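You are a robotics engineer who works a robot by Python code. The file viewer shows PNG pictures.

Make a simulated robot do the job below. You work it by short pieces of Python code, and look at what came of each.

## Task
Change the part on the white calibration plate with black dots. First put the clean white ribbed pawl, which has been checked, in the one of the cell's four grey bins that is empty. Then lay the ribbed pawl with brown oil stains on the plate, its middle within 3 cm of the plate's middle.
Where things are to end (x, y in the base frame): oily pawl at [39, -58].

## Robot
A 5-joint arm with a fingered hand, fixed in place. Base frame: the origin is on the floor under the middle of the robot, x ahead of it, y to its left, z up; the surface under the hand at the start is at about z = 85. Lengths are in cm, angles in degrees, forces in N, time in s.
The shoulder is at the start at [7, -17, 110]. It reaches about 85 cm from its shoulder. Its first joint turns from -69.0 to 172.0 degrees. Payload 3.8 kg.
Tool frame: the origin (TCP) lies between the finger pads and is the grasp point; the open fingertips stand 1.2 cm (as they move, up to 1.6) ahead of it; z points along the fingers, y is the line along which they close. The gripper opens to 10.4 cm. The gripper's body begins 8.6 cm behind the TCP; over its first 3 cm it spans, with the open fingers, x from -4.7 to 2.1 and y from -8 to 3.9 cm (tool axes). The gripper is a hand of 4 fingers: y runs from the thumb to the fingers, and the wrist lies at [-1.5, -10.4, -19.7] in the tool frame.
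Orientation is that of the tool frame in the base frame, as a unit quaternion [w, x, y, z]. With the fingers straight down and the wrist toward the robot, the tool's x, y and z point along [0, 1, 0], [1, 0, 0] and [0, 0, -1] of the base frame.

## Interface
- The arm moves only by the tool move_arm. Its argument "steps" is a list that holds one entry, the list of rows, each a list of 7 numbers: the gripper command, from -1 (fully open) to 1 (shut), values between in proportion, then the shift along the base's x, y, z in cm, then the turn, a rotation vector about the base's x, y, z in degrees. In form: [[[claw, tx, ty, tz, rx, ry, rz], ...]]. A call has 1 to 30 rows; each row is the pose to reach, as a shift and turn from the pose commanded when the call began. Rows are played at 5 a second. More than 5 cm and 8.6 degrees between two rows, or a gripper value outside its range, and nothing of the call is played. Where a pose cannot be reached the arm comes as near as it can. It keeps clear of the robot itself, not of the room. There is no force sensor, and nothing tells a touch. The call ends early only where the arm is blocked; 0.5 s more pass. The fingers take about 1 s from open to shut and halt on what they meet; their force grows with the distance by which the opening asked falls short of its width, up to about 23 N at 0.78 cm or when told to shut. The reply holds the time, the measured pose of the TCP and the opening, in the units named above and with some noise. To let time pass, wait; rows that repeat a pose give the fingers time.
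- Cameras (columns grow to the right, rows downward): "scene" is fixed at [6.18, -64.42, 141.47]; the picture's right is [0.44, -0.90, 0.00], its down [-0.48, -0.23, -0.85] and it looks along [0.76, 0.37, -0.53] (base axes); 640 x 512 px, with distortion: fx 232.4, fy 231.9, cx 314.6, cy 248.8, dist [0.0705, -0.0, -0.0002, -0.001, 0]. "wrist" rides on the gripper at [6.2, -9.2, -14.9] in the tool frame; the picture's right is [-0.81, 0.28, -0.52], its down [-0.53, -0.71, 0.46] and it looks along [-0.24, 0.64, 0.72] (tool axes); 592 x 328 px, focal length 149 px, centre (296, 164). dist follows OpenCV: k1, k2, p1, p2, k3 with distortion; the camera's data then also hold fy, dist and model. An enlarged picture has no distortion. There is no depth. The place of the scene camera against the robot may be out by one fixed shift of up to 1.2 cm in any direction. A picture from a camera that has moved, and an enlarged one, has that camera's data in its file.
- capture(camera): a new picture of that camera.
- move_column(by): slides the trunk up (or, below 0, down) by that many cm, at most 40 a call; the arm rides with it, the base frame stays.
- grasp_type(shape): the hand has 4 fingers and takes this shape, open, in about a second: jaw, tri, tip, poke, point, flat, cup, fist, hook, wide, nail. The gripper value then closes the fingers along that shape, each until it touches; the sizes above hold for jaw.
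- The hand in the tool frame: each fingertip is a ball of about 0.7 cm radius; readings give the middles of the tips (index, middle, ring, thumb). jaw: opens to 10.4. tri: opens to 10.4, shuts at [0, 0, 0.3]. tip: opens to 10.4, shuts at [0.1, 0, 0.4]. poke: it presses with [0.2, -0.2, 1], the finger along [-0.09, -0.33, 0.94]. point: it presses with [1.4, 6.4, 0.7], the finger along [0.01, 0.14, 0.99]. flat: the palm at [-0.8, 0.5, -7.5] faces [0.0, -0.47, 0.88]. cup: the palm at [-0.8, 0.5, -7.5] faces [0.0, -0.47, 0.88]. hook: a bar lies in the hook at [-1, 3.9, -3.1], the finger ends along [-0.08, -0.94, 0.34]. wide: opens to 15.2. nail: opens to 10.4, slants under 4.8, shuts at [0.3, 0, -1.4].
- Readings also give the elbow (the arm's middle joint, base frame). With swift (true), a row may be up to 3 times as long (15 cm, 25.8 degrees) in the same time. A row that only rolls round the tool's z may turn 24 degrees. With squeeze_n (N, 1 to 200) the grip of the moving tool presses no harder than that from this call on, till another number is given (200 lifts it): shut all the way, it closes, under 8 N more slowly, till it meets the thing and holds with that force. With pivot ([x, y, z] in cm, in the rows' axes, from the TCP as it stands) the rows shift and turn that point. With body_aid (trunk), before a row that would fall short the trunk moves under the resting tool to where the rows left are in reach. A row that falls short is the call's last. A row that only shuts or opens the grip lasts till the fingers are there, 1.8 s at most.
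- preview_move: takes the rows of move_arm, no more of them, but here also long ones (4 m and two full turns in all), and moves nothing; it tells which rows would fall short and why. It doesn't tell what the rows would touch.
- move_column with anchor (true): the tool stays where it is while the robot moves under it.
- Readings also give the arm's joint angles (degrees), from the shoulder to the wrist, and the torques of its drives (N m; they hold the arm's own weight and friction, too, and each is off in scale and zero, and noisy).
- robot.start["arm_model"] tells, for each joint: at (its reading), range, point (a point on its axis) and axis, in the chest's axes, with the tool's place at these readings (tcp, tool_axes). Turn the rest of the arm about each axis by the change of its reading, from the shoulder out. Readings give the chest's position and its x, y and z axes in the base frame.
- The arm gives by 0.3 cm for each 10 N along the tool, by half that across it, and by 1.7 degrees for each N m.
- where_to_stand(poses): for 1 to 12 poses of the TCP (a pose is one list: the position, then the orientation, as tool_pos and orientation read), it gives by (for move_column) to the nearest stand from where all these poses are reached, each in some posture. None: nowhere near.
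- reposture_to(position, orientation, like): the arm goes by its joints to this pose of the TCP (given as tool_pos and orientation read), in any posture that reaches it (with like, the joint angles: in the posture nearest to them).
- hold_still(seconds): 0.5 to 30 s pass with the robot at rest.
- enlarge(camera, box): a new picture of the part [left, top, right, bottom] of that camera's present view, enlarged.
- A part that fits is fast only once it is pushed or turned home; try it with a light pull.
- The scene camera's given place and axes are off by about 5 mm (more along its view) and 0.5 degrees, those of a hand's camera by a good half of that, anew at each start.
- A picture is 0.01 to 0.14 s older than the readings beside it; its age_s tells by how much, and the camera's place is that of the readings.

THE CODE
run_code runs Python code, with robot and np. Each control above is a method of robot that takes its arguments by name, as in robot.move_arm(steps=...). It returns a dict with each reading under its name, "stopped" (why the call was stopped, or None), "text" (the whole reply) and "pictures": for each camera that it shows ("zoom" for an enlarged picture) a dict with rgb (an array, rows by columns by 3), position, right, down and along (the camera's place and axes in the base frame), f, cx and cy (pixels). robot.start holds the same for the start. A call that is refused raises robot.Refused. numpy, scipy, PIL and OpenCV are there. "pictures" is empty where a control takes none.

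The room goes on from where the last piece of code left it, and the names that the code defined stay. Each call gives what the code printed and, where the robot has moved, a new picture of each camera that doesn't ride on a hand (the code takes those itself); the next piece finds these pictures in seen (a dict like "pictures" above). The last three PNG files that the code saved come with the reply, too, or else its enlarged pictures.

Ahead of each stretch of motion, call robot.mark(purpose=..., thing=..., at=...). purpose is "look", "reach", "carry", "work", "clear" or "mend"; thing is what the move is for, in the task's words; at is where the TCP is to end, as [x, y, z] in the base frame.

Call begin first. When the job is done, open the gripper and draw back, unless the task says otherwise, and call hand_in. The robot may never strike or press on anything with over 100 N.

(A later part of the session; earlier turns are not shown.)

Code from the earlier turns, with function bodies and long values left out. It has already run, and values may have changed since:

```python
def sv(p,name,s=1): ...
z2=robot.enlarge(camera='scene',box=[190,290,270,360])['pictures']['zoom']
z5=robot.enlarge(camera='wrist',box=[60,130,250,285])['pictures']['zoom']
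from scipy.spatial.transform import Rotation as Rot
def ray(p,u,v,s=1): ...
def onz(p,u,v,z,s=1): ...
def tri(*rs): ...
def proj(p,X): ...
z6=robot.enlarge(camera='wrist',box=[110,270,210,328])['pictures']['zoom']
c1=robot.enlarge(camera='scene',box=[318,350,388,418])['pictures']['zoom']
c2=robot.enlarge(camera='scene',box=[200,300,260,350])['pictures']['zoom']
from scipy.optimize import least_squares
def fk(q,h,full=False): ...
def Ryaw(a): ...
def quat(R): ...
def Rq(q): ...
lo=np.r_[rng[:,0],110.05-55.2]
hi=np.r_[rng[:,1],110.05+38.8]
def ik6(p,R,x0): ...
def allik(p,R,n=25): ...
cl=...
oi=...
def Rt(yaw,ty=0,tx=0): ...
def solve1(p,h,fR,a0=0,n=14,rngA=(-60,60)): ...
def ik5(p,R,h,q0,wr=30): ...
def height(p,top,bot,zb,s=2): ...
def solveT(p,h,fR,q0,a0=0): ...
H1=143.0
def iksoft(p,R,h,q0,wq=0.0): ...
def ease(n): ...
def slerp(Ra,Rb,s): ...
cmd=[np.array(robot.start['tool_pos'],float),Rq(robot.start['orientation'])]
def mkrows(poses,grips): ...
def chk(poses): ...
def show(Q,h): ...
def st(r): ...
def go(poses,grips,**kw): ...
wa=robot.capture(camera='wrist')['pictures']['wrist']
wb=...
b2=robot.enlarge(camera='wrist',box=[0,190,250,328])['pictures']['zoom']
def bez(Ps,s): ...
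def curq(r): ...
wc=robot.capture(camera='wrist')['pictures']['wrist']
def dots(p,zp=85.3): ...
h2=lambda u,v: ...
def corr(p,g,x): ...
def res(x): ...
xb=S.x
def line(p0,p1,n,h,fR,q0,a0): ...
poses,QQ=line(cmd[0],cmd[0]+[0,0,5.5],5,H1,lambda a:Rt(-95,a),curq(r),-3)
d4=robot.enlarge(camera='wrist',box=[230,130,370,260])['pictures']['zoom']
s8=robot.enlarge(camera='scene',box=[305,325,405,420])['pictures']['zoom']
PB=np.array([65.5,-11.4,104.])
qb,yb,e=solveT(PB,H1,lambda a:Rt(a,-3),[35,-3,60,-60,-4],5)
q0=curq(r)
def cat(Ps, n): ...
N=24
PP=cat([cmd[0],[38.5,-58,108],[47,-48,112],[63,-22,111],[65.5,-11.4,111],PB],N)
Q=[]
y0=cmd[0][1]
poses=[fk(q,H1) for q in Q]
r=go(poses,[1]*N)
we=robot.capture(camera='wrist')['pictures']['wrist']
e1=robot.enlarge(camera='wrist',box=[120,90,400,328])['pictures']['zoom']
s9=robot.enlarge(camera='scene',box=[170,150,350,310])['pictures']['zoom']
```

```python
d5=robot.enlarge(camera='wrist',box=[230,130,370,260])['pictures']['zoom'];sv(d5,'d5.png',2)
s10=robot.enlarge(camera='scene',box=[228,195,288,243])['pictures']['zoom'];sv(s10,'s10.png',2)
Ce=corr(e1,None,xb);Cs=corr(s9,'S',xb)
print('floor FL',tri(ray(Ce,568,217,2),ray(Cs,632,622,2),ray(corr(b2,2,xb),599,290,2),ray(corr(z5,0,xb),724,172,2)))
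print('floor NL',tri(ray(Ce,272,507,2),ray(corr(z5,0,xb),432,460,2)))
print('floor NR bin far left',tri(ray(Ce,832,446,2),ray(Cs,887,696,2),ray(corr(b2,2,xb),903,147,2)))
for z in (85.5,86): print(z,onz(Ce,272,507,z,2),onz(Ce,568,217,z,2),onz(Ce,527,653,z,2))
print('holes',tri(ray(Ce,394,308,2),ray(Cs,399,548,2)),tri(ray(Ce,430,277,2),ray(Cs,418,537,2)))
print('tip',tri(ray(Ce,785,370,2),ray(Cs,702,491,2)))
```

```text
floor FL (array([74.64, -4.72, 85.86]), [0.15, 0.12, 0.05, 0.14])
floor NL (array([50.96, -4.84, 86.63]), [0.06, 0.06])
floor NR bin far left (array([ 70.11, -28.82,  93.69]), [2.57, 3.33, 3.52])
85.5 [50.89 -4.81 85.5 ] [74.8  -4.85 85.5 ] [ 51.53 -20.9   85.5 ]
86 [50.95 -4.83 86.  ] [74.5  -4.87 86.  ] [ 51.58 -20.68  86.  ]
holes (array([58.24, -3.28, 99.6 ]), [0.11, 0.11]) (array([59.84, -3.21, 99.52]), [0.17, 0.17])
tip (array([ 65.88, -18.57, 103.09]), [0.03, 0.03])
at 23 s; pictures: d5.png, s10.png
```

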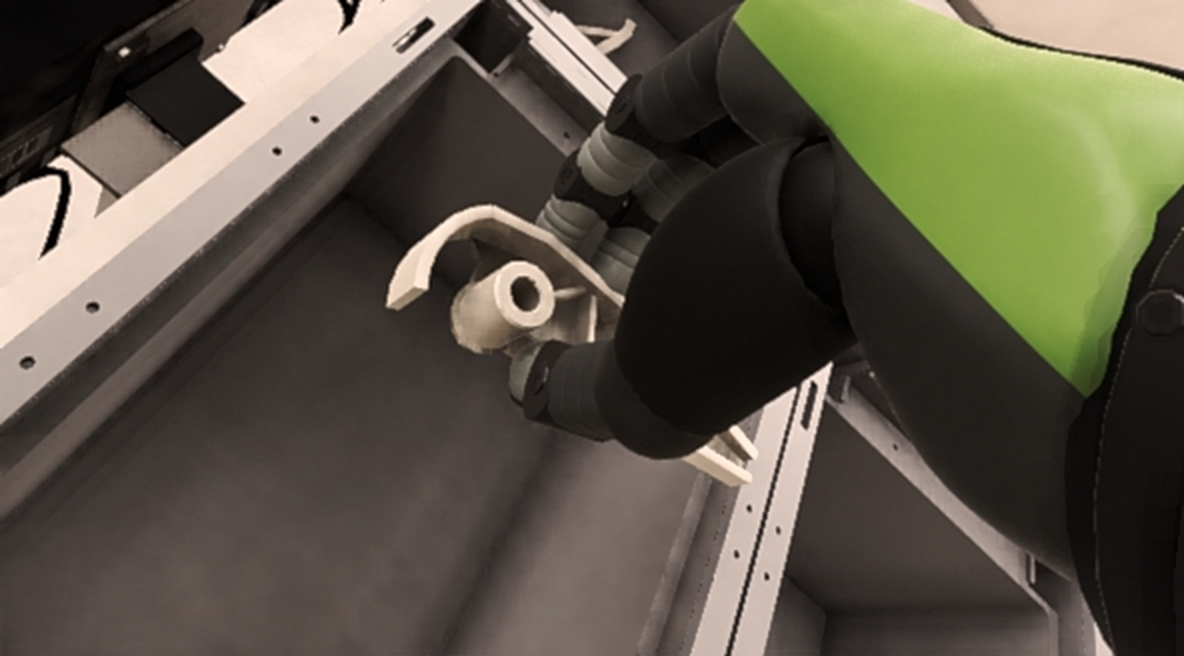

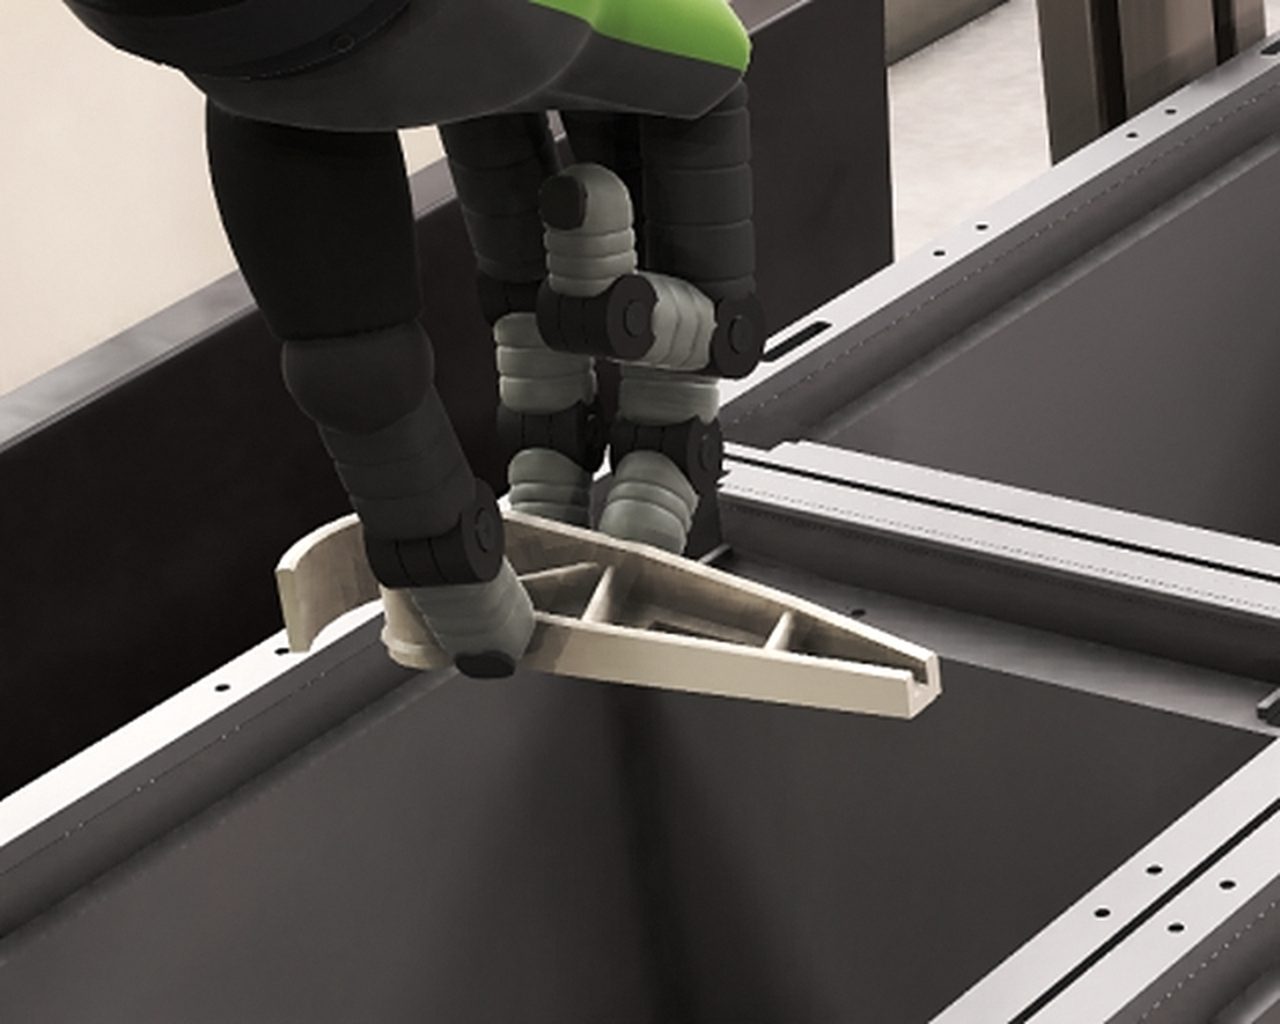

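```python
poses,QQ=line(cmd[0],np.array([65.5,-11.2,87.25]),12,H1,lambda a:Rt(a,-3),curq(r),11)
print(QQ,chk(poses));print(fk(QQ[-1,:5],H1,True)[2])
pv_=robot.preview_move(steps=[mkrows(poses,[1]*12)])['text'];print(pv_)
if 'every row' in pv_:
    r=go(poses,[1]*12)
    d6=robot.enlarge(camera='wrist',box=[230,130,370,260])['pictures']['zoom'];sv(d6,'d6.png',2)
    wf=robot.capture(camera='wrist')['pictures']['wrist'];sv(wf,'wf.png',2)
    s11=robot.enlarge(camera='scene',box=[170,170,320,300])['pictures']['zoom'];sv(s11,'s11.png',2)
```

```text
[[ 32.66  -4.19  78.24 -74.02 -10.81  10.89   0.  ]
 [ 32.26  -4.17  77.12 -72.5  -10.8   10.85   0.  ]
 [ 31.73  -4.12  75.27 -70.11 -10.77  10.77   0.  ]
 [ 31.18  -4.06  72.68 -66.97 -10.72  10.67   0.  ]
 [ 30.76  -3.99  69.37 -63.23 -10.64  10.54   0.  ]
 [ 30.59  -3.91  65.39 -59.07 -10.53  10.4    0.  ]
 [ 30.75  -3.82  60.86 -54.69 -10.4   10.26   0.  ]
 [ 31.26  -3.73  55.97 -50.3  -10.24  10.12   0.  ]
 [ 32.05  -3.65  51.06 -46.17 -10.09   9.99   0.  ]
 [ 32.98  -3.59  46.62 -42.66  -9.95   9.9    0.  ]
 [ 33.77  -3.55  43.38 -40.2   -9.84   9.83   0.  ]
 [ 34.09  -3.53  42.15 -39.29  -9.8    9.81   0.  ]] (np.float64(2.1211376542341567), np.float64(0.14467150391074882))
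[[  7.04 -10.02 143.01]
 [  7.04 -16.94 143.01]
 [ 28.49 -14.85 116.61]
 [ 55.29 -13.44 107.02]
 [ 58.59 -13.1  102.64]]
every row is in reach
fingertips at the last pose, as now bent (base frame): [[67.3, -9.9, 86.9], [67.5, -11.7, 87.0], [65.4, -13.3, 94.1], [63.8, -11.3, 87.1]]
{'stopped': None, 'clock': 26.1, 'tool_pos': [65.43, -11.05, 87.33], 'orientation': [0.019, 0.644, 0.765, -0.016], 'finger_gap': 2.42, 'fingertips': [[0.87, 2.05, 0.42], [-0.9, 1.92, 0.48], [-2.54, -0.39, -6.54], [-0.01, -1.7, 0.24]], 'joint angles': [33.5, -3.6, 0.0, 43.6, 0.0, -40.1, -9.8], 'joint torques': [12.38, -2.06, -0.8, 7.06, -0.2, 0.48, -0.05], 'elbow': [28.18, -14.98, 116.22], 'chest position': [-0.0, 0.0, 142.76]}
err [-0.07  0.15  0.08] [0.15 0.03 0.01]
at 26 s; pictures: scene, d6.png, wf.png, s11.png
```

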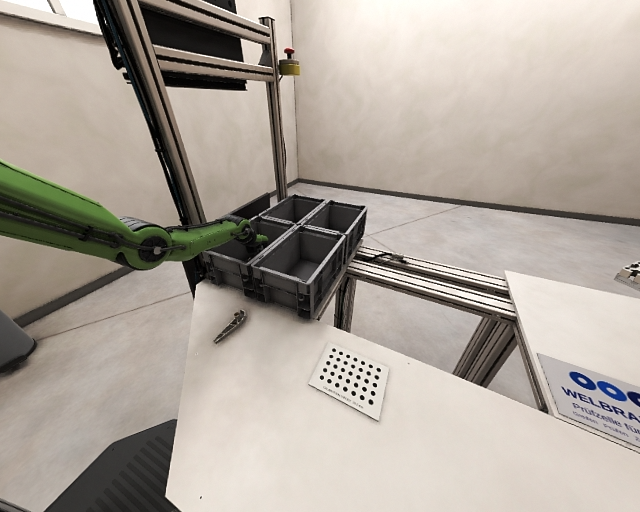

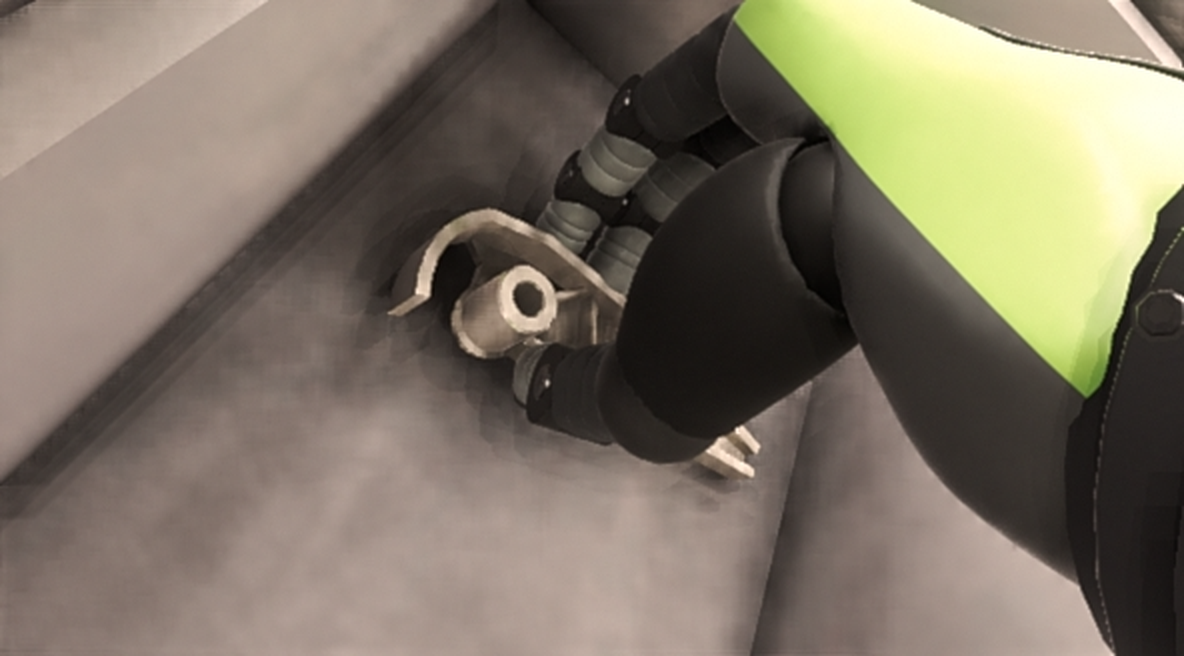

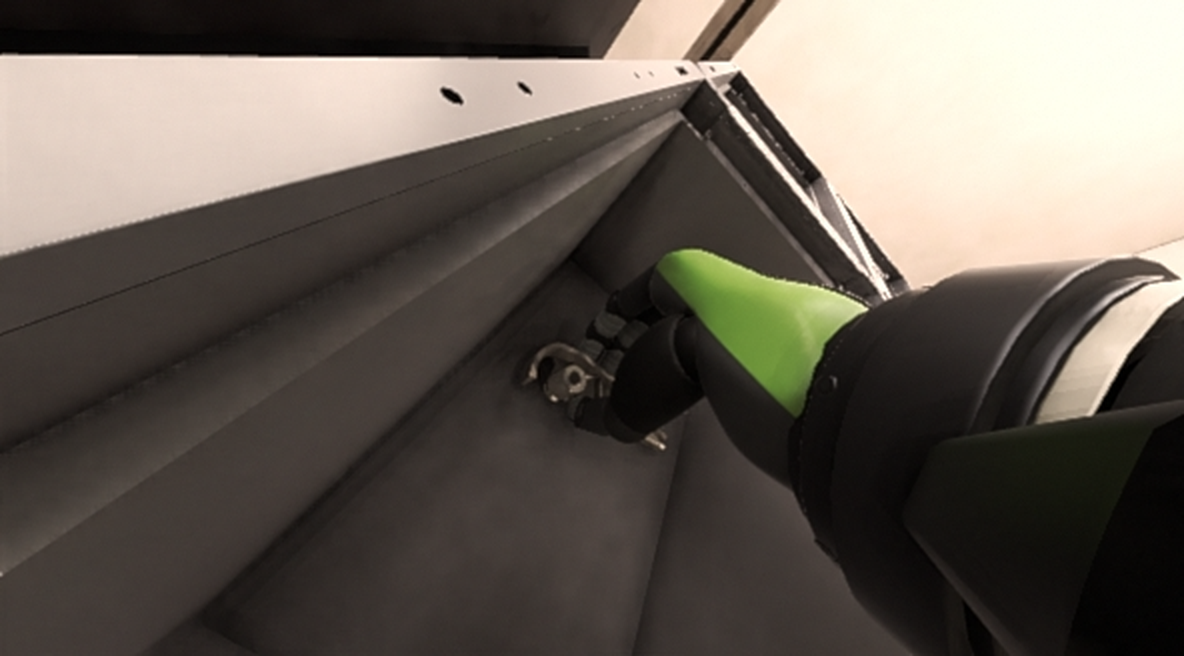

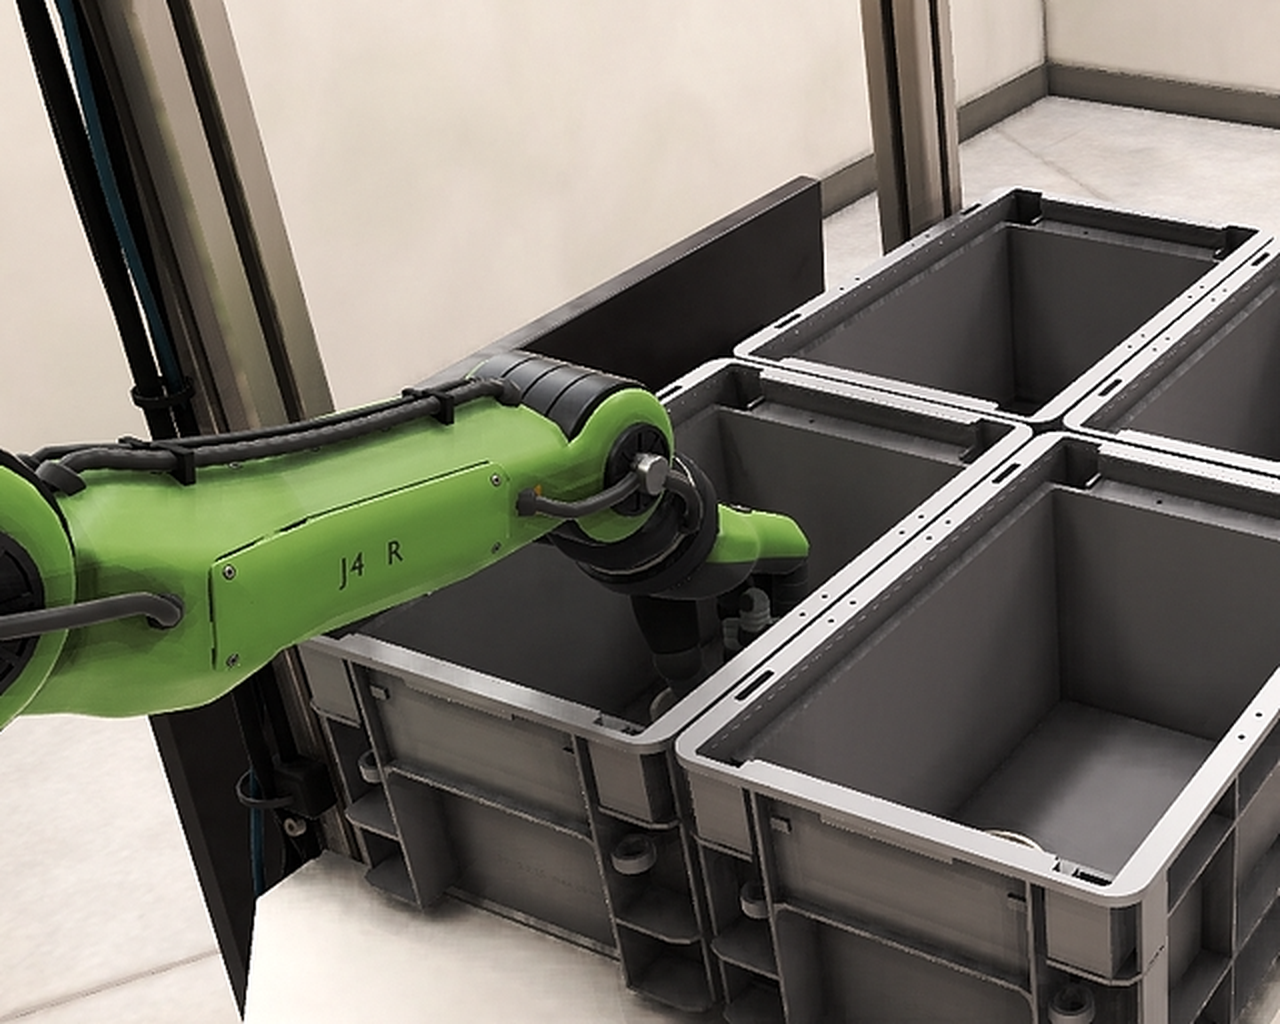

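```python
robot.mark(purpose='clear',thing='clean white ribbed pawl',at=[65.0,-12.0,104])
up,QQ=line(cmd[0],np.array([65.0,-12.0,104.]),9,H1,lambda a:Rt(a,-3),curq(r),10)
poses=[(cmd[0].copy(),cmd[1])]+up
print(chk(poses))
r=go(poses,[-0.05]*len(poses))
wg=robot.capture(camera='wrist')['pictures']['wrist'];sv(wg,'wg.png',2)
g1=robot.enlarge(camera='wrist',box=[170,140,370,300])['pictures']['zoom'];sv(g1,'g1.png',2)
C2=corr(c2,'S',xb);C1=corr(c1,'S',xb)
hz={'tipL':.62,'tipR':.62,'rib1L':.85,'rib1R':.9,'rib2L':1.05,'rib2R':1.15,'seam':1.5,'hook':1.5,'kink':1.4}
for k in cl: print(k,onz(C1,*cl[k],85.23+hz[k],2),onz(C2,*oi[k],84.9+hz[k],2))
print('boss',onz(C1,652,273,87.4,2),onz(C2,767,295,87.07,2))
for p in (wa,wb,wc,wg): print(proj(p,np.array([6.2,-64.4,141.5])),(np.array([6.2,-64.4,141.5])-p['position'])@p['along'])
```

```text
(np.float64(2.84890056836973), np.float64(0.05465003295435918))
{'stopped': None, 'clock': 29.6, 'tool_pos': [64.8, -11.97, 103.96], 'orientation': [0.019, 0.644, 0.765, -0.015], 'finger_gap': 5.38, 'fingertips': [[0.91, 3.36, 0.41], [-0.89, 3.39, 0.39], [-2.45, -0.7, -5.52], [-0.01, -3.5, 0.36]], 'joint angles': [31.8, -3.7, 0.0, 80.9, 0.0, -75.7, -9.9], 'joint torques': [11.64, -2.15, -0.53, 7.33, -0.15, 0.44, -0.11], 'elbow': [27.4, -14.46, 115.6], 'chest position': [-0.01, 0.0, 142.76]}
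err [-0.2   0.03 -0.04] [ 0.24 -0.05 -0.21]
tipL [ 30.8  -58.15  85.85] [ 31.51 -22.07  85.52]
tipR [ 30.82 -58.93  85.85] [ 31.4  -22.89  85.52]
rib1L [ 33.28 -58.2   86.08] [ 33.91 -22.15  85.75]
rib1R [ 33.52 -59.62  86.13] [ 34.14 -23.56  85.8 ]
rib2L [ 36.47 -58.24  86.28] [ 37.1  -22.35  85.95]
rib2R [ 36.97 -60.45  86.38] [ 37.51 -24.42  86.05]
seam [ 40.88 -60.4   86.73] [ 41.49 -24.37  86.4 ]
hook [ 41.64 -57.7   86.73] [ 42.23 -21.64  86.4 ]
kink [ 38.96 -60.8   86.63] [ 39.77 -24.71  86.3 ]
boss [ 39.51 -58.53  87.4 ] [ 40.12 -22.5   87.07]
[[-146.37 -154.36]] -15.932040999999996
[[731.08 692.81]] 13.022915
[[1528.91  238.7 ]] 6.768638999999996
[[165.29 -52.47]] -39.930434
at 30 s; pictures: scene, wg.png, g1.png
```

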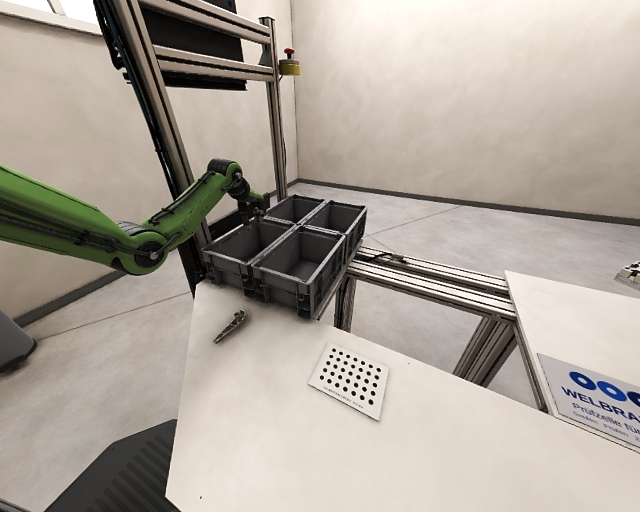

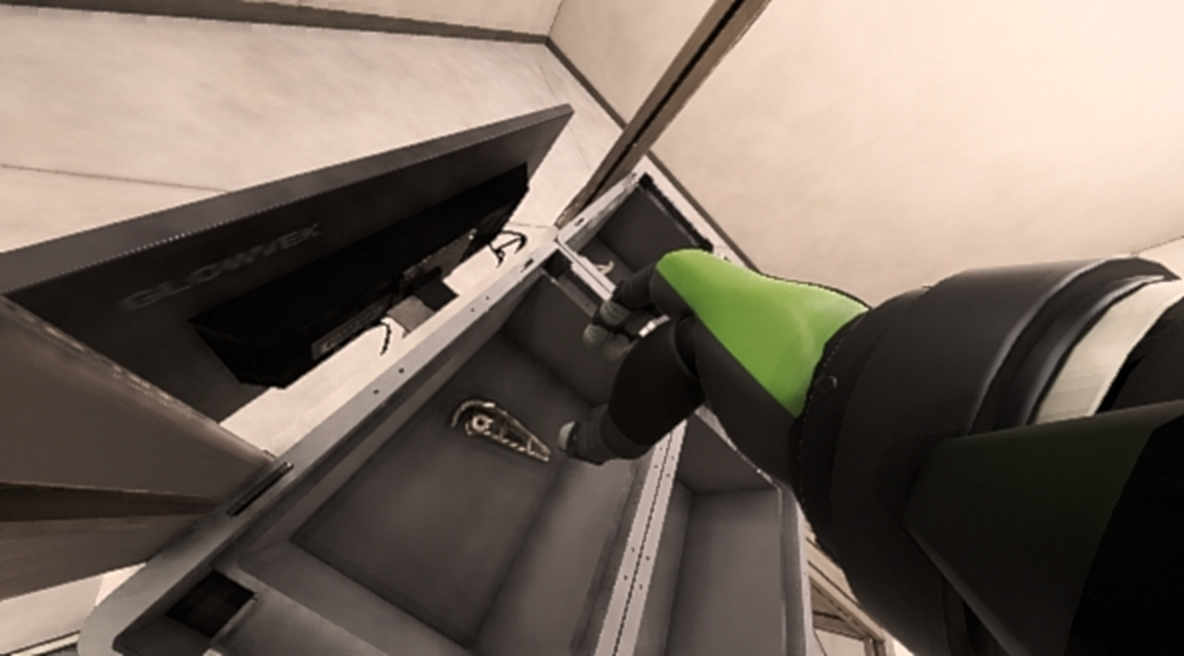

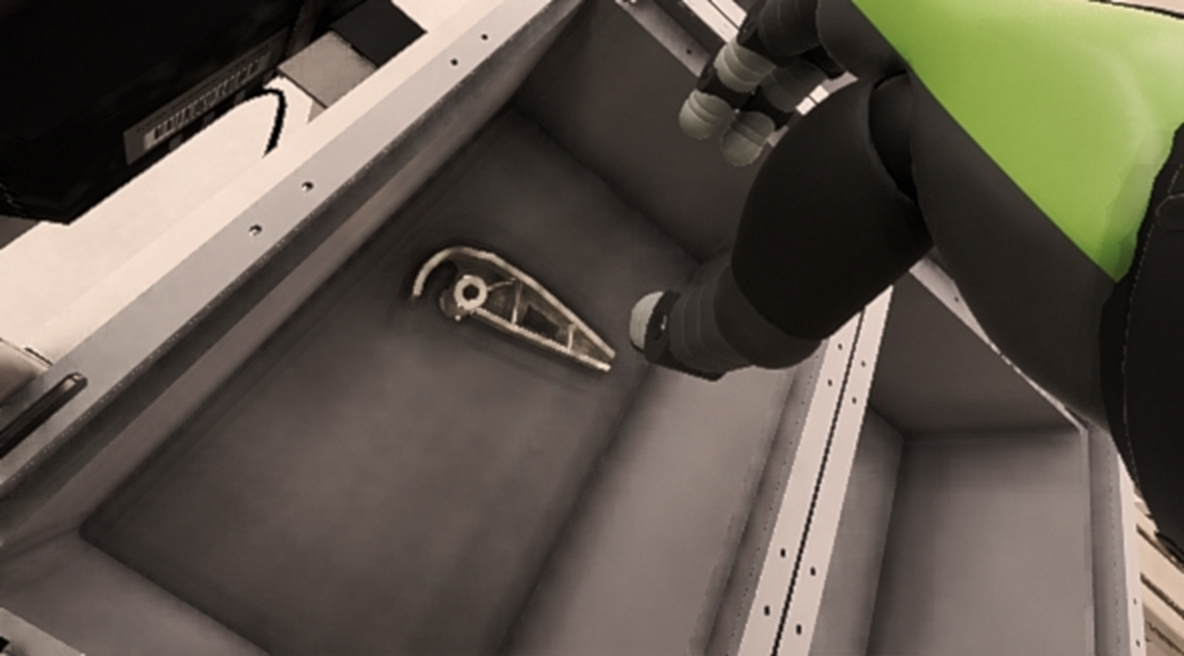

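```python
G2=np.array([37.7,-23.4,86.35])
for h in (112,113,113.5,114,115):
    q,a,e=solveT(G2,h,lambda a:Rt(85,a),[-42,134,121,26,61],0);print(h,q,round(a,1),round(e,3))
qg2,H2,e=None,None,None
x,e=ik6(G2,Rt(85,0),np.array([-42,134,121,26,61,114.]));qg2,H2=x[:5],x[5];print(x,e,fk(qg2,H2,True)[2])
qa=curq(r)
qa=iksoft(cmd[0],cmd[1],H1,qa)
K=16
def traj(v): return np.vstack([qa,v.reshape(K-1,5),qg2])
def cost(v):
    Qs=traj(v);F=[fk(q,H1,True) for q in Qs]
    Pp=np.array([f[0] for f in F]);rr=[]
    rr+=list((np.diff(Qs,axis=0)*0.25).ravel())+list((np.diff(Qs,2,axis=0)*0.8).ravel())
    rr+=list((np.diff(Pp,axis=0)*1.5).ravel())+list((np.diff(Pp,2,axis=0)*2).ravel())
    for a_,b_ in zip(F,F[1:]): rr+=list(np.degrees(Rot.from_matrix(b_[1]@a_[1].T).as_rotvec())*0.3)
    for k,f in enumerate(F[1:-1]):
        rr.append(5*max(0,min(104.5+1.5*k,109)-f[0][2]))
        rr.append(3*max(0,f[0][1]+12.5))
    rr+=list((np.maximum(0,Qs-(hi[:5]-8))+np.maximum(0,lo[:5]+8-Qs)).ravel()*2)
    return np.array(rr)
v0=np.array([qa+(qg2-qa)*s for s in np.linspace(0,1,K+1)[1:-1]]).ravel()
S2=least_squares(cost,v0,max_nfev=30);Qs=traj(S2.x);show(Qs,H1)
F=[fk(q,H1) for q in Qs]
print(sum(np.linalg.norm(b[0]-a[0]) for a,b in zip(F,F[1:])),sum(np.degrees(Rot.from_matrix(b[1]@a[1].T).magnitude()) for a,b in zip(F,F[1:])))
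```

```text
112 [-41.68 136.32 114.3   37.95  72.26] 9.4 0.0
113 [-42.55 135.44 115.3   34.9   70.18] 7.5 0.0
113.5 [-42.96 134.93 115.86  33.27  69.04] 6.5 0.0
114 [-43.36 134.37 116.46  31.54  67.82] 5.4 0.0
115 [-44.13 133.03 117.83  27.78  65.09] 2.8 0.0
[-44.78 131.46 119.32  23.84  62.09 115.92] 6.905667732405539e-14 [[  7.04 -10.02 115.93]
 [  7.04 -16.94 115.93]
 [ 24.97 -42.39 129.81]
 [ 38.28 -33.93 106.07]
 [ 38.57 -30.63 101.68]]
[ 32.  -4.  80. -75. -10.] [ 65. -12. 104.] z [ 0.01 -0.05 -1.  ] y [ 0.98  0.17 -0.  ] elb [ 27. -15. 116.] wr [ 55. -14. 124.]
[ 25.  -2.  91. -71.  -8.] [ 63.7 -13.7 105. ] z [ 0.14 -0.04 -0.99] y [0.98 0.12 0.14] elb [ 24. -16. 113.] wr [ 51. -16. 123.]
[ 18.  -0. 100. -66.  -5.] [ 62.  -15.5 106.3] z [ 0.27 -0.05 -0.96] y [0.96 0.07 0.27] elb [ 20. -17. 112.] wr [ 47. -17. 122.]
[ 11.   2. 108. -60.  -2.] [ 60.  -17.2 107.6] z [ 0.39 -0.05 -0.92] y [0.92 0.03 0.39] elb [ 17. -18. 110.] wr [ 43. -18. 122.]
[  5.   5. 115. -53.   2.] [ 57.9 -18.9 108.9] z [ 0.49 -0.06 -0.87] y [0.87 0.01 0.49] elb [ 13. -20. 110.] wr [ 39. -19. 121.]
[ -1.   9. 119. -47.   6.] [ 55.6 -20.4 109.8] z [ 0.57 -0.07 -0.82] y [0.82 0.01 0.57] elb [  9. -23. 109.] wr [ 36. -21. 120.]
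[ -7.  15. 123. -40.  11.] [ 53.3 -21.8 110.6] z [ 0.63 -0.07 -0.77] y [0.77 0.04 0.63] elb [  6. -26. 110.] wr [ 33. -22. 119.]
[-13.  22. 125. -33.  16.] [ 51.  -23.  111.2] z [ 0.68 -0.05 -0.73] y [0.73 0.1  0.67] elb [  3. -30. 112.] wr [ 30. -24. 119.]
[-18.  31. 127. -26.  21.] [ 49.  -23.8 111.7] z [ 0.71 -0.02 -0.71] y [0.7  0.19 0.69] elb [  1. -34. 114.] wr [ 28. -27. 119.]
[-23.  41. 127. -19.  26.] [ 47.1 -24.4 112.1] z [ 0.71  0.03 -0.7 ] y [0.66 0.31 0.68] elb [ -0. -39. 118.] wr [ 27. -30. 119.]
[-27.  53. 127. -13.  32.] [ 45.5 -24.6 112.4] z [ 0.68  0.09 -0.73] y [0.63 0.44 0.64] elb [  0. -44. 123.] wr [ 26. -32. 120.]
[-31.  65. 127.  -7.  37.] [ 44.1 -24.5 112.6] z [ 0.63  0.14 -0.77] y [0.58 0.57 0.58] elb [  2. -48. 129.] wr [ 26. -35. 122.]
[-34.  78. 126.  -1.  43.] [ 42.7 -24.4 112.7] z [ 0.54  0.18 -0.82] y [0.52 0.7  0.49] elb [  6. -50. 136.] wr [ 28. -36. 124.]
[-37.  92. 125.   6.  48.] [ 41.5 -24.2 112.8] z [ 0.42  0.19 -0.89] y [0.44 0.81 0.38] elb [ 10. -51. 142.] wr [ 30. -37. 127.]
[-40. 105. 123.  12.  53.] [ 40.2 -23.9 113. ] z [ 0.29  0.17 -0.94] y [0.34 0.9  0.26] elb [ 15. -50. 148.] wr [ 32. -37. 129.]
[-42. 118. 121.  18.  58.] [ 39.  -23.7 113.2] z [ 0.15  0.1  -0.98] y [0.22 0.97 0.13] elb [ 20. -47. 153.] wr [ 35. -36. 131.]
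[-45. 131. 119.  24.  62.] [ 37.7 -23.4 113.4] z [ 0.  0. -1.] y [ 0.09  1.   -0.  ] elb [ 25. -42. 157.] wr [ 38. -34. 133.]
33.30639065492228 139.58066636408049
at 30 s; pictures: none, as the robot has not moved
```

```python
from scipy.interpolate import CubicSpline
def trap(n,a=0.2):
    t=np.linspace(0,1,2001);v=np.minimum(1,np.minimum(t,1-t)/a);v=np.sin(v*np.pi/2)
    s=np.cumsum(v);s/=s[-1];return np.interp(np.arange(1,n+1)/n,t,s)
cs=CubicSpline(np.linspace(0,1,K+1),Qs)
N=24
poses=[fk(cs(s),H1) for s in trap(N)];print(chk(poses))
pv_=robot.preview_move(steps=[mkrows(poses,[-0.05]*N)])['text'];print(pv_)
if 'every row' in pv_ and chk(poses)[1]<8.6:
    robot.mark(purpose='reach',thing='ribbed pawl with brown oil stains',at=G2.tolist())
    r=go(poses,[-0.05]*N);print(r['text'])
    wh=robot.capture(camera='wrist')['pictures']['wrist'];sv(wh,'wh.png',2)
```

```text
(np.float64(2.3476458500018382), np.float64(9.66546274264115))
every row is in reach
fingertips at the last pose, as now bent (base frame): [[37.0, -19.8, 113.2], [38.8, -20.0, 113.1], [40.1, -24.2, 119.0], [37.3, -26.8, 113.3]]
at 30 s; pictures: scene
```

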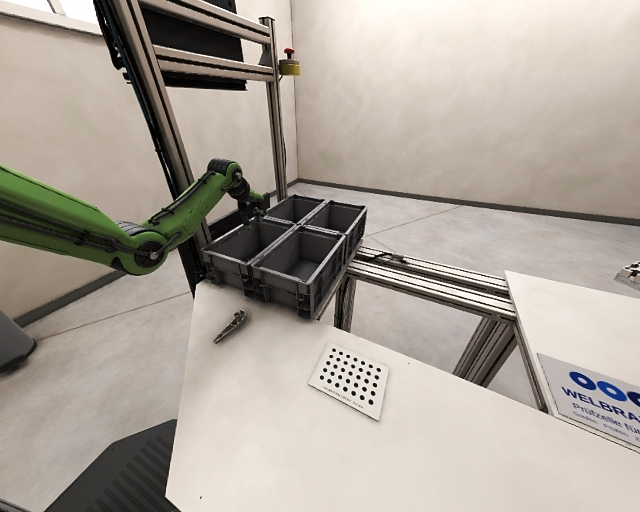

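```python
ss=np.linspace(0,1,300);FF=[fk(cs(s),H1) for s in ss]
dl=[np.hypot(np.degrees(Rot.from_matrix(b[1]@a[1].T).magnitude())/8.6,np.linalg.norm(b[0]-a[0])/8) for a,b in zip(FF,FF[1:])]
L=np.r_[0,np.cumsum(dl)];L/=L[-1]
N=24
poses=[fk(cs(np.interp(s,L,ss)),H1) for s in trap(N)];print(chk(poses))
pv_=robot.preview_move(steps=[mkrows(poses,[-0.05]*N)])['text'];print(pv_)
if 'every row' in pv_ and chk(poses)[1]<8.6:
    robot.mark(purpose='reach',thing='ribbed pawl with brown oil stains',at=G2.tolist())
    r=go(poses,[-0.05]*N);print(r['text'])
    wh=robot.capture(camera='wrist')['pictures']['wrist'];sv(wh,'wh.png',2)
    uv=proj(wh,np.array([37,-23,85.5]))[0];print(uv)
    h1=robot.enlarge(camera='wrist',box=[int(uv[0]-50),int(uv[1]-35),int(uv[0]+50),int(min(328,uv[1]+35))])['pictures']['zoom'];sv(h1,'h1.png',2)
```

```text
(np.float64(3.498300801428992), np.float64(7.074309422523569))
every row is in reach
fingertips at the last pose, as now bent (base frame): [[37.0, -19.8, 113.2], [38.8, -20.0, 113.1], [40.1, -24.2, 119.0], [37.3, -26.8, 113.3]]
{'stopped': None, 'clock': 34.8, 'tool_pos': [37.79, -23.45, 113.66], 'orientation': [0.001, 0.044, 0.999, 0.0], 'finger_gap': 5.38, 'fingertips': [[0.91, 3.36, 0.41], [-0.89, 3.39, 0.39], [-2.45, -0.7, -5.52], [-0.01, -3.5, 0.36]], 'joint angles': [-44.5, 131.6, 0.0, 119.6, 0.0, 23.6, 62.2], 'joint torques': [7.19, 7.16, -0.8, -0.59, -0.18, 0.21, -0.14], 'elbow': [25.11, -42.59, 157.51], 'chest position': [0.01, -0.06, 143.03]}
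err [ 0.09 -0.05  0.23] [-0.   -0.11 -0.04]
clock: 34.8
tool_pos: [37.79, -23.45, 113.66]
orientation: [0.001, 0.044, 0.999, 0.0]
finger_gap: 5.38
shape: tri
fingertips: [[0.91, 3.36, 0.41], [-0.89, 3.39, 0.39], [-2.45, -0.7, -5.52], [-0.01, -3.5, 0.36]]
joint angles: [-44.5, 131.6, 0.0, 119.6, 0.0, 23.6, 62.2]
joint torques: [7.19, 7.16, -0.8, -0.59, -0.18, 0.21, -0.14]
elbow: [25.11, -42.59, 157.51]
joints allow a turn about the tool's z of: [0.0, 0.0]
trunk travel left (down, up): [-88.2, 5.8]
chest position: [0.01, -0.06, 143.03]
chest axes: [[1.0, 0.0, 0.0], [0.0, 1.0, 0.0003], [0.0, -0.0003, 1.0]]
[237.36 224.15]
at 35 s; pictures: scene, wh.png, h1.png
```

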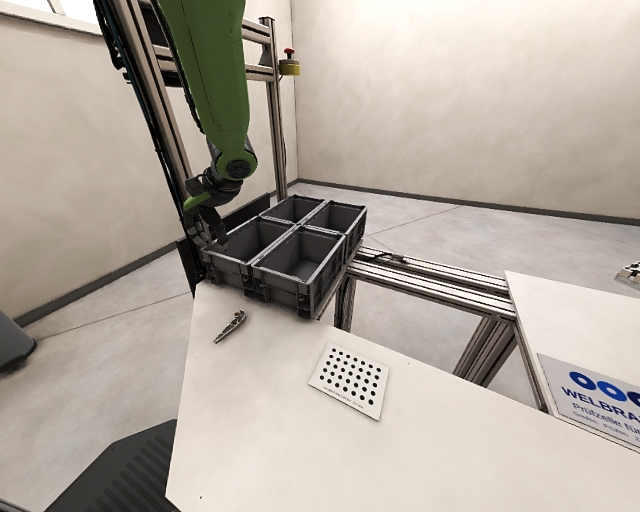

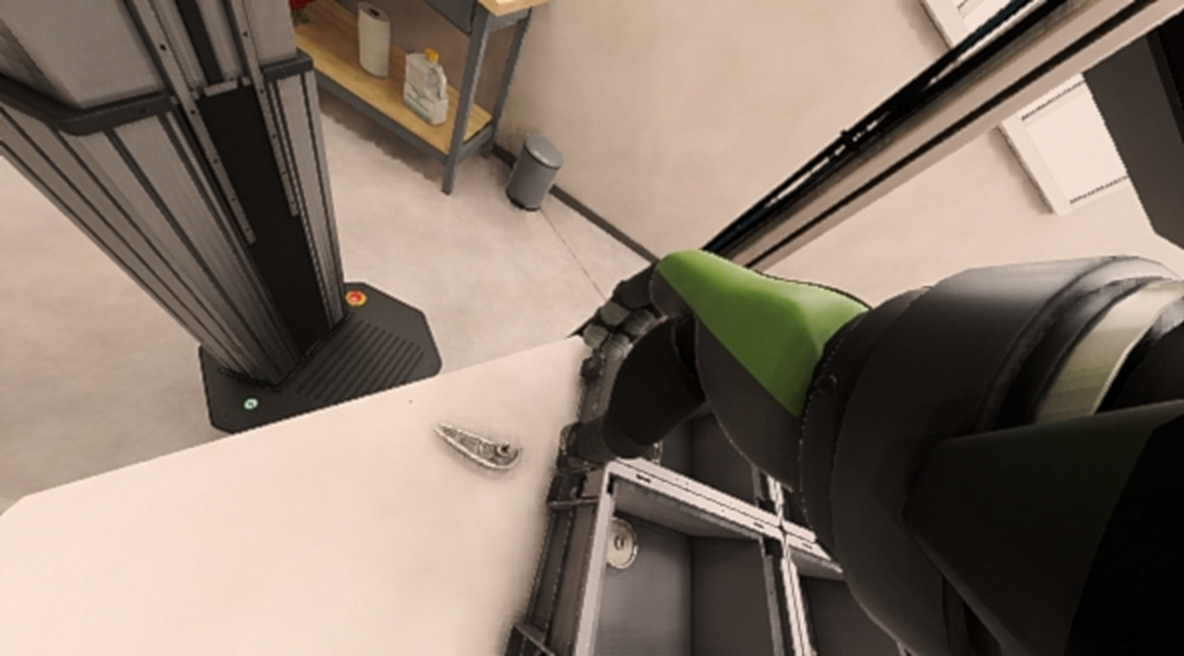

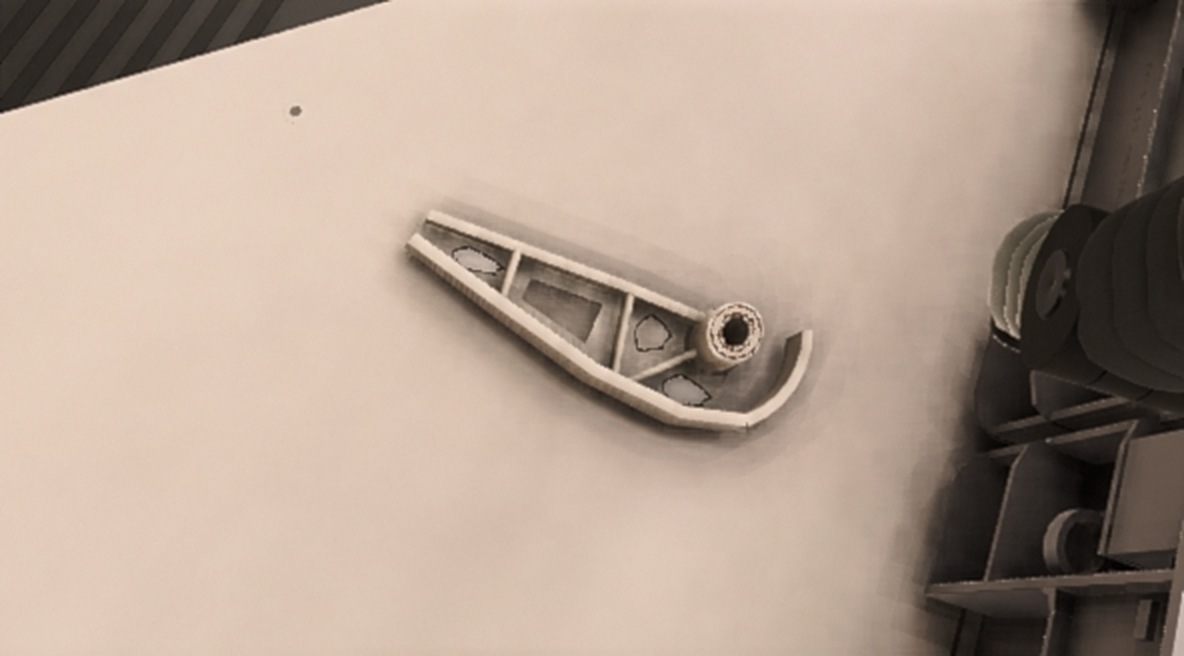

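```python
Ch=corr(h1,None,xb)
hh={'tipL':(430,214),'tipR':(414,238),'rib1L':(518,246),'rib2L':(630,289),'rib2R':(612,378),'seam':(745,420),'hook':(807,332),'kink':(680,412)}
for k in hh: print(k,onz(Ch,*hh[k],84.9+hz[k],2),*tri(ray(Ch,*hh[k],2),ray(C2,*oi[k],2)))
print('boss',onz(Ch,735,331,87.07,2),*tri(ray(Ch,735,331,2),ray(C2,767,295,2),ray(corr(z6,0,xb),486,524,2)))
print('screw',*tri(ray(Ch,295,111,2),ray(corr(z2,'S',xb),86,458)))
```

```text
tipL [ 31.49 -22.05  85.52] [ 31.5  -22.06  85.52] [0.01, 0.01]
tipR [ 31.43 -22.75  85.52] [ 31.46 -22.73  85.34] [0.03, 0.03]
rib1L [ 33.93 -22.07  85.75] [ 33.95 -22.05  85.63] [0.02, 0.02]
rib2L [ 37.18 -22.12  85.95] [ 37.26 -22.06  85.61] [0.04, 0.04]
rib2R [ 37.69 -24.39  86.05] [ 37.66 -24.32  85.86] [0.06, 0.06]
seam [ 41.48 -24.32  86.4 ] [ 41.51 -24.32  86.35] [0.02, 0.02]
hook [ 42.31 -21.6   86.4 ] [ 42.32 -21.56  86.29] [0.02, 0.02]
kink [ 39.71 -24.66  86.3 ] [ 39.75 -24.67  86.28] [0.04, 0.04]
boss [ 40.15 -22.43  87.07] [ 40.14 -22.45  87.05] [0.03, 0.02, 0.02]
screw [ 27.14 -20.69  84.79] [0.02, 0.02]
at 35 s; pictures: none, as the robot has not moved
```

```python
dh=-(113.6-86.6)
r=robot.move_column(by=float(dh));cmd[0]=cmd[0]+[0,0,dh];st(r);print(cmd[0])
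i1=robot.enlarge(camera='wrist',box=[230,130,370,260])['pictures']['zoom'];sv(i1,'i1.png',2)
s12=robot.enlarge(camera='scene',box=[185,280,275,355])['pictures']['zoom'];sv(s12,'s12.png',2)
```

```text
{'stopped': None, 'clock': 38.1, 'tool_pos': [37.82, -23.13, 86.9], 'orientation': [0.002, 0.044, 0.999, -0.003], 'finger_gap': 5.45, 'fingertips': [[0.91, 3.36, 0.41], [-0.89, 3.39, 0.39], [-2.45, -0.7, -5.52], [0.06, -3.52, 0.25]], 'joint angles': [-44.1, 132.1, 0.0, 119.7, 0.0, 23.7, 62.8], 'joint torques': [5.95, 6.88, -0.96, 0.15, -0.18, 0.01, -0.26], 'elbow': [24.81, -41.89, 130.24], 'chest position': [-0.02, 0.03, 116.05]}
err [0.12 0.27 0.47] [-0.35 -0.21 -0.04]
[ 37.7  -23.4   86.43]
at 38 s; pictures: scene, i1.png, s12.png
```

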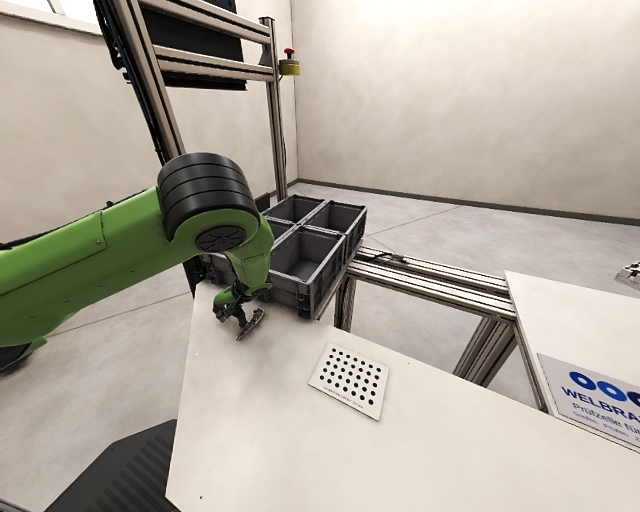

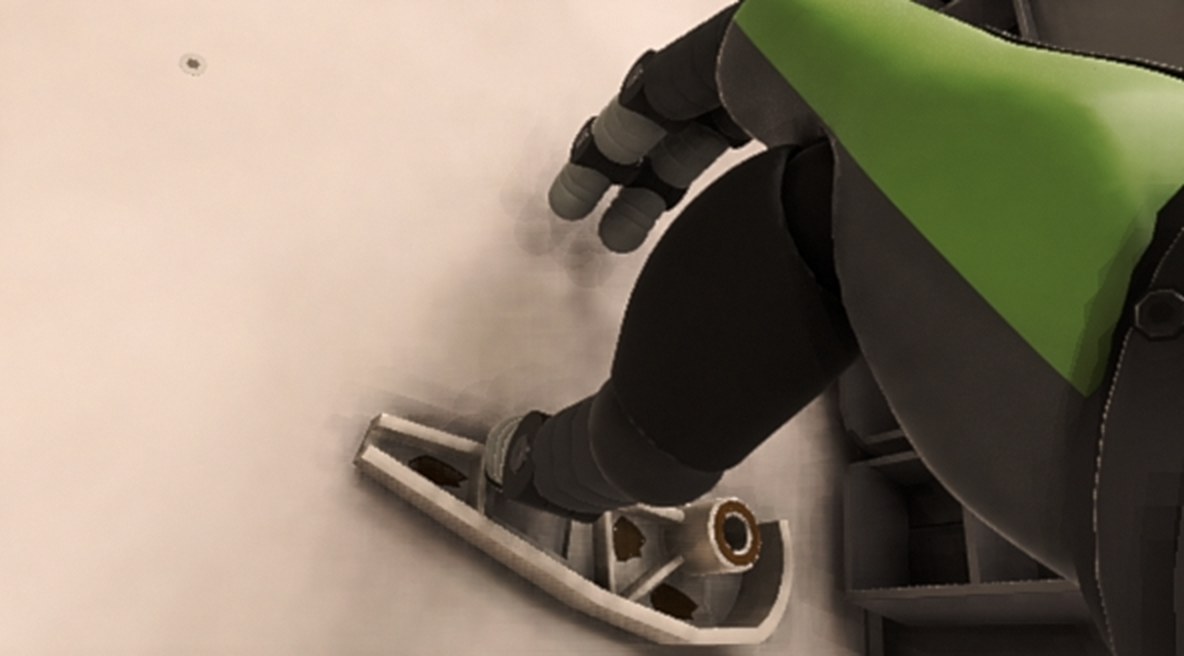

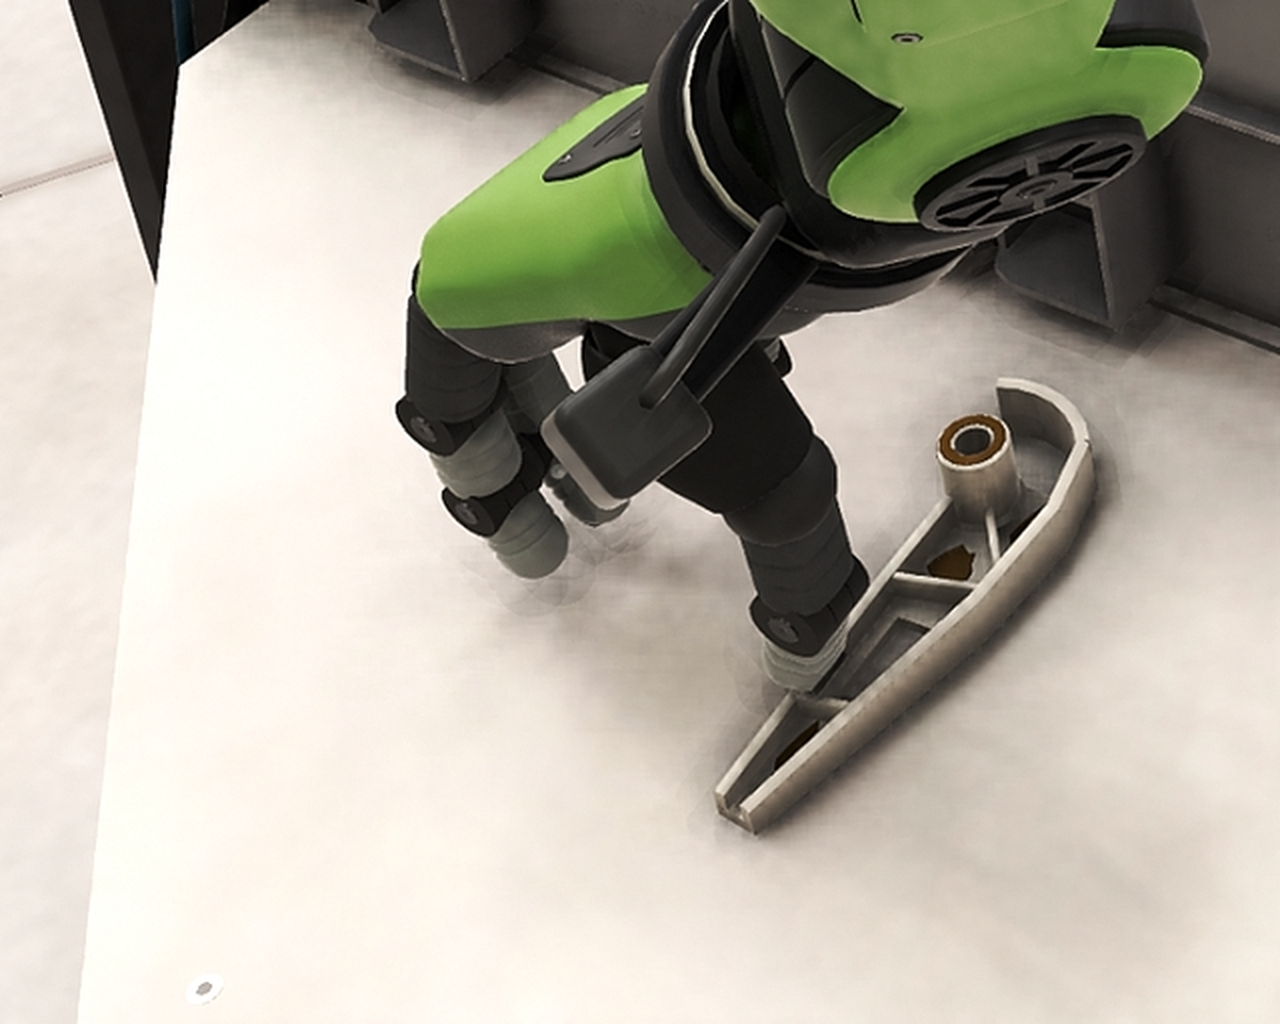

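```python
Ci=corr(i1,None,xb);Cs=corr(s12,'S',xb)
ii={'tipL':(381,418),'tipR':(366,450),'seam':(765,635),'hook':(783,522),'kink':(692,636),'rib2R':(612,600),'boss':(735,535)}
sj={'tipL':(720,790),'tipR':(750,805),'seam':(1082,440),'hook':(1000,383),'kink':(1040,520),'rib2R':(982,590),'boss':(972,440)}
hz['boss']=2.17
for k in ii: print(k,onz(Ci,*ii[k],84.87+hz[k],2),onz(Cs,*sj[k],84.87+hz[k],2),*tri(ray(Ci,*ii[k],2),ray(Cs,*sj[k],2)))
print('screw',*tri(ray(Ci,193,64,2),ray(Cs,204,989,2)))
print(r['text'])
s13=robot.enlarge(camera='scene',box=[180,180,420,430])['pictures']['zoom'];sv(s13,'s13.png',2)
wi=robot.capture(camera='wrist')['pictures']['wrist'];sv(wi,'wi.png',2)
```

```text
tipL [ 34.6  -26.89  85.49] [ 34.6  -26.97  85.49] [ 34.66 -26.85  85.34] [0.02, 0.02]
tipR [ 34.54 -27.61  85.49] [ 34.59 -27.75  85.49] [ 34.64 -27.6   85.3 ] [0.06, 0.06]
seam [ 45.   -28.42  86.37] [ 44.69 -28.52  86.37] [ 44.73 -28.51  86.5 ] [0.11, 0.11]
hook [ 45.44 -25.71  86.37] [ 45.26 -25.84  86.37] [ 45.32 -25.78  86.39] [0.08, 0.08]
kink [ 42.93 -28.96  86.27] [ 42.52 -29.    86.27] [ 42.54 -29.07  86.52] [0.16, 0.16]
rib2R [ 40.84 -28.79  86.02] [ 40.61 -28.9   86.02] [ 40.8  -28.78  85.9 ] [0.1, 0.1]
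boss [ 43.3  -26.75  87.04] [ 43.17 -26.8   87.04] [ 43.18 -26.81  87.11] [0.05, 0.05]
screw [ 27.18 -20.57  84.74] [0.07, 0.07]
clock: 38.1
tool_pos: [37.82, -23.13, 86.9]
orientation: [0.002, 0.044, 0.999, -0.003]
finger_gap: 5.45
shape: tri
fingertips: [[0.91, 3.36, 0.41], [-0.89, 3.39, 0.39], [-2.45, -0.7, -5.52], [0.06, -3.52, 0.25]]
joint angles: [-44.1, 132.1, 0.0, 119.7, 0.0, 23.7, 62.8]
joint torques: [5.95, 6.88, -0.96, 0.15, -0.18, 0.01, -0.26]
elbow: [24.81, -41.89, 130.24]
trunk travel left (down, up): [-61.2, 32.8]
chest position: [-0.02, 0.03, 116.05]
chest axes: [[1.0, -0.0001, 0.001], [0.0001, 1.0, -0.0004], [-0.001, 0.0004, 1.0]]
at 38 s; pictures: s13.png, wi.png
```

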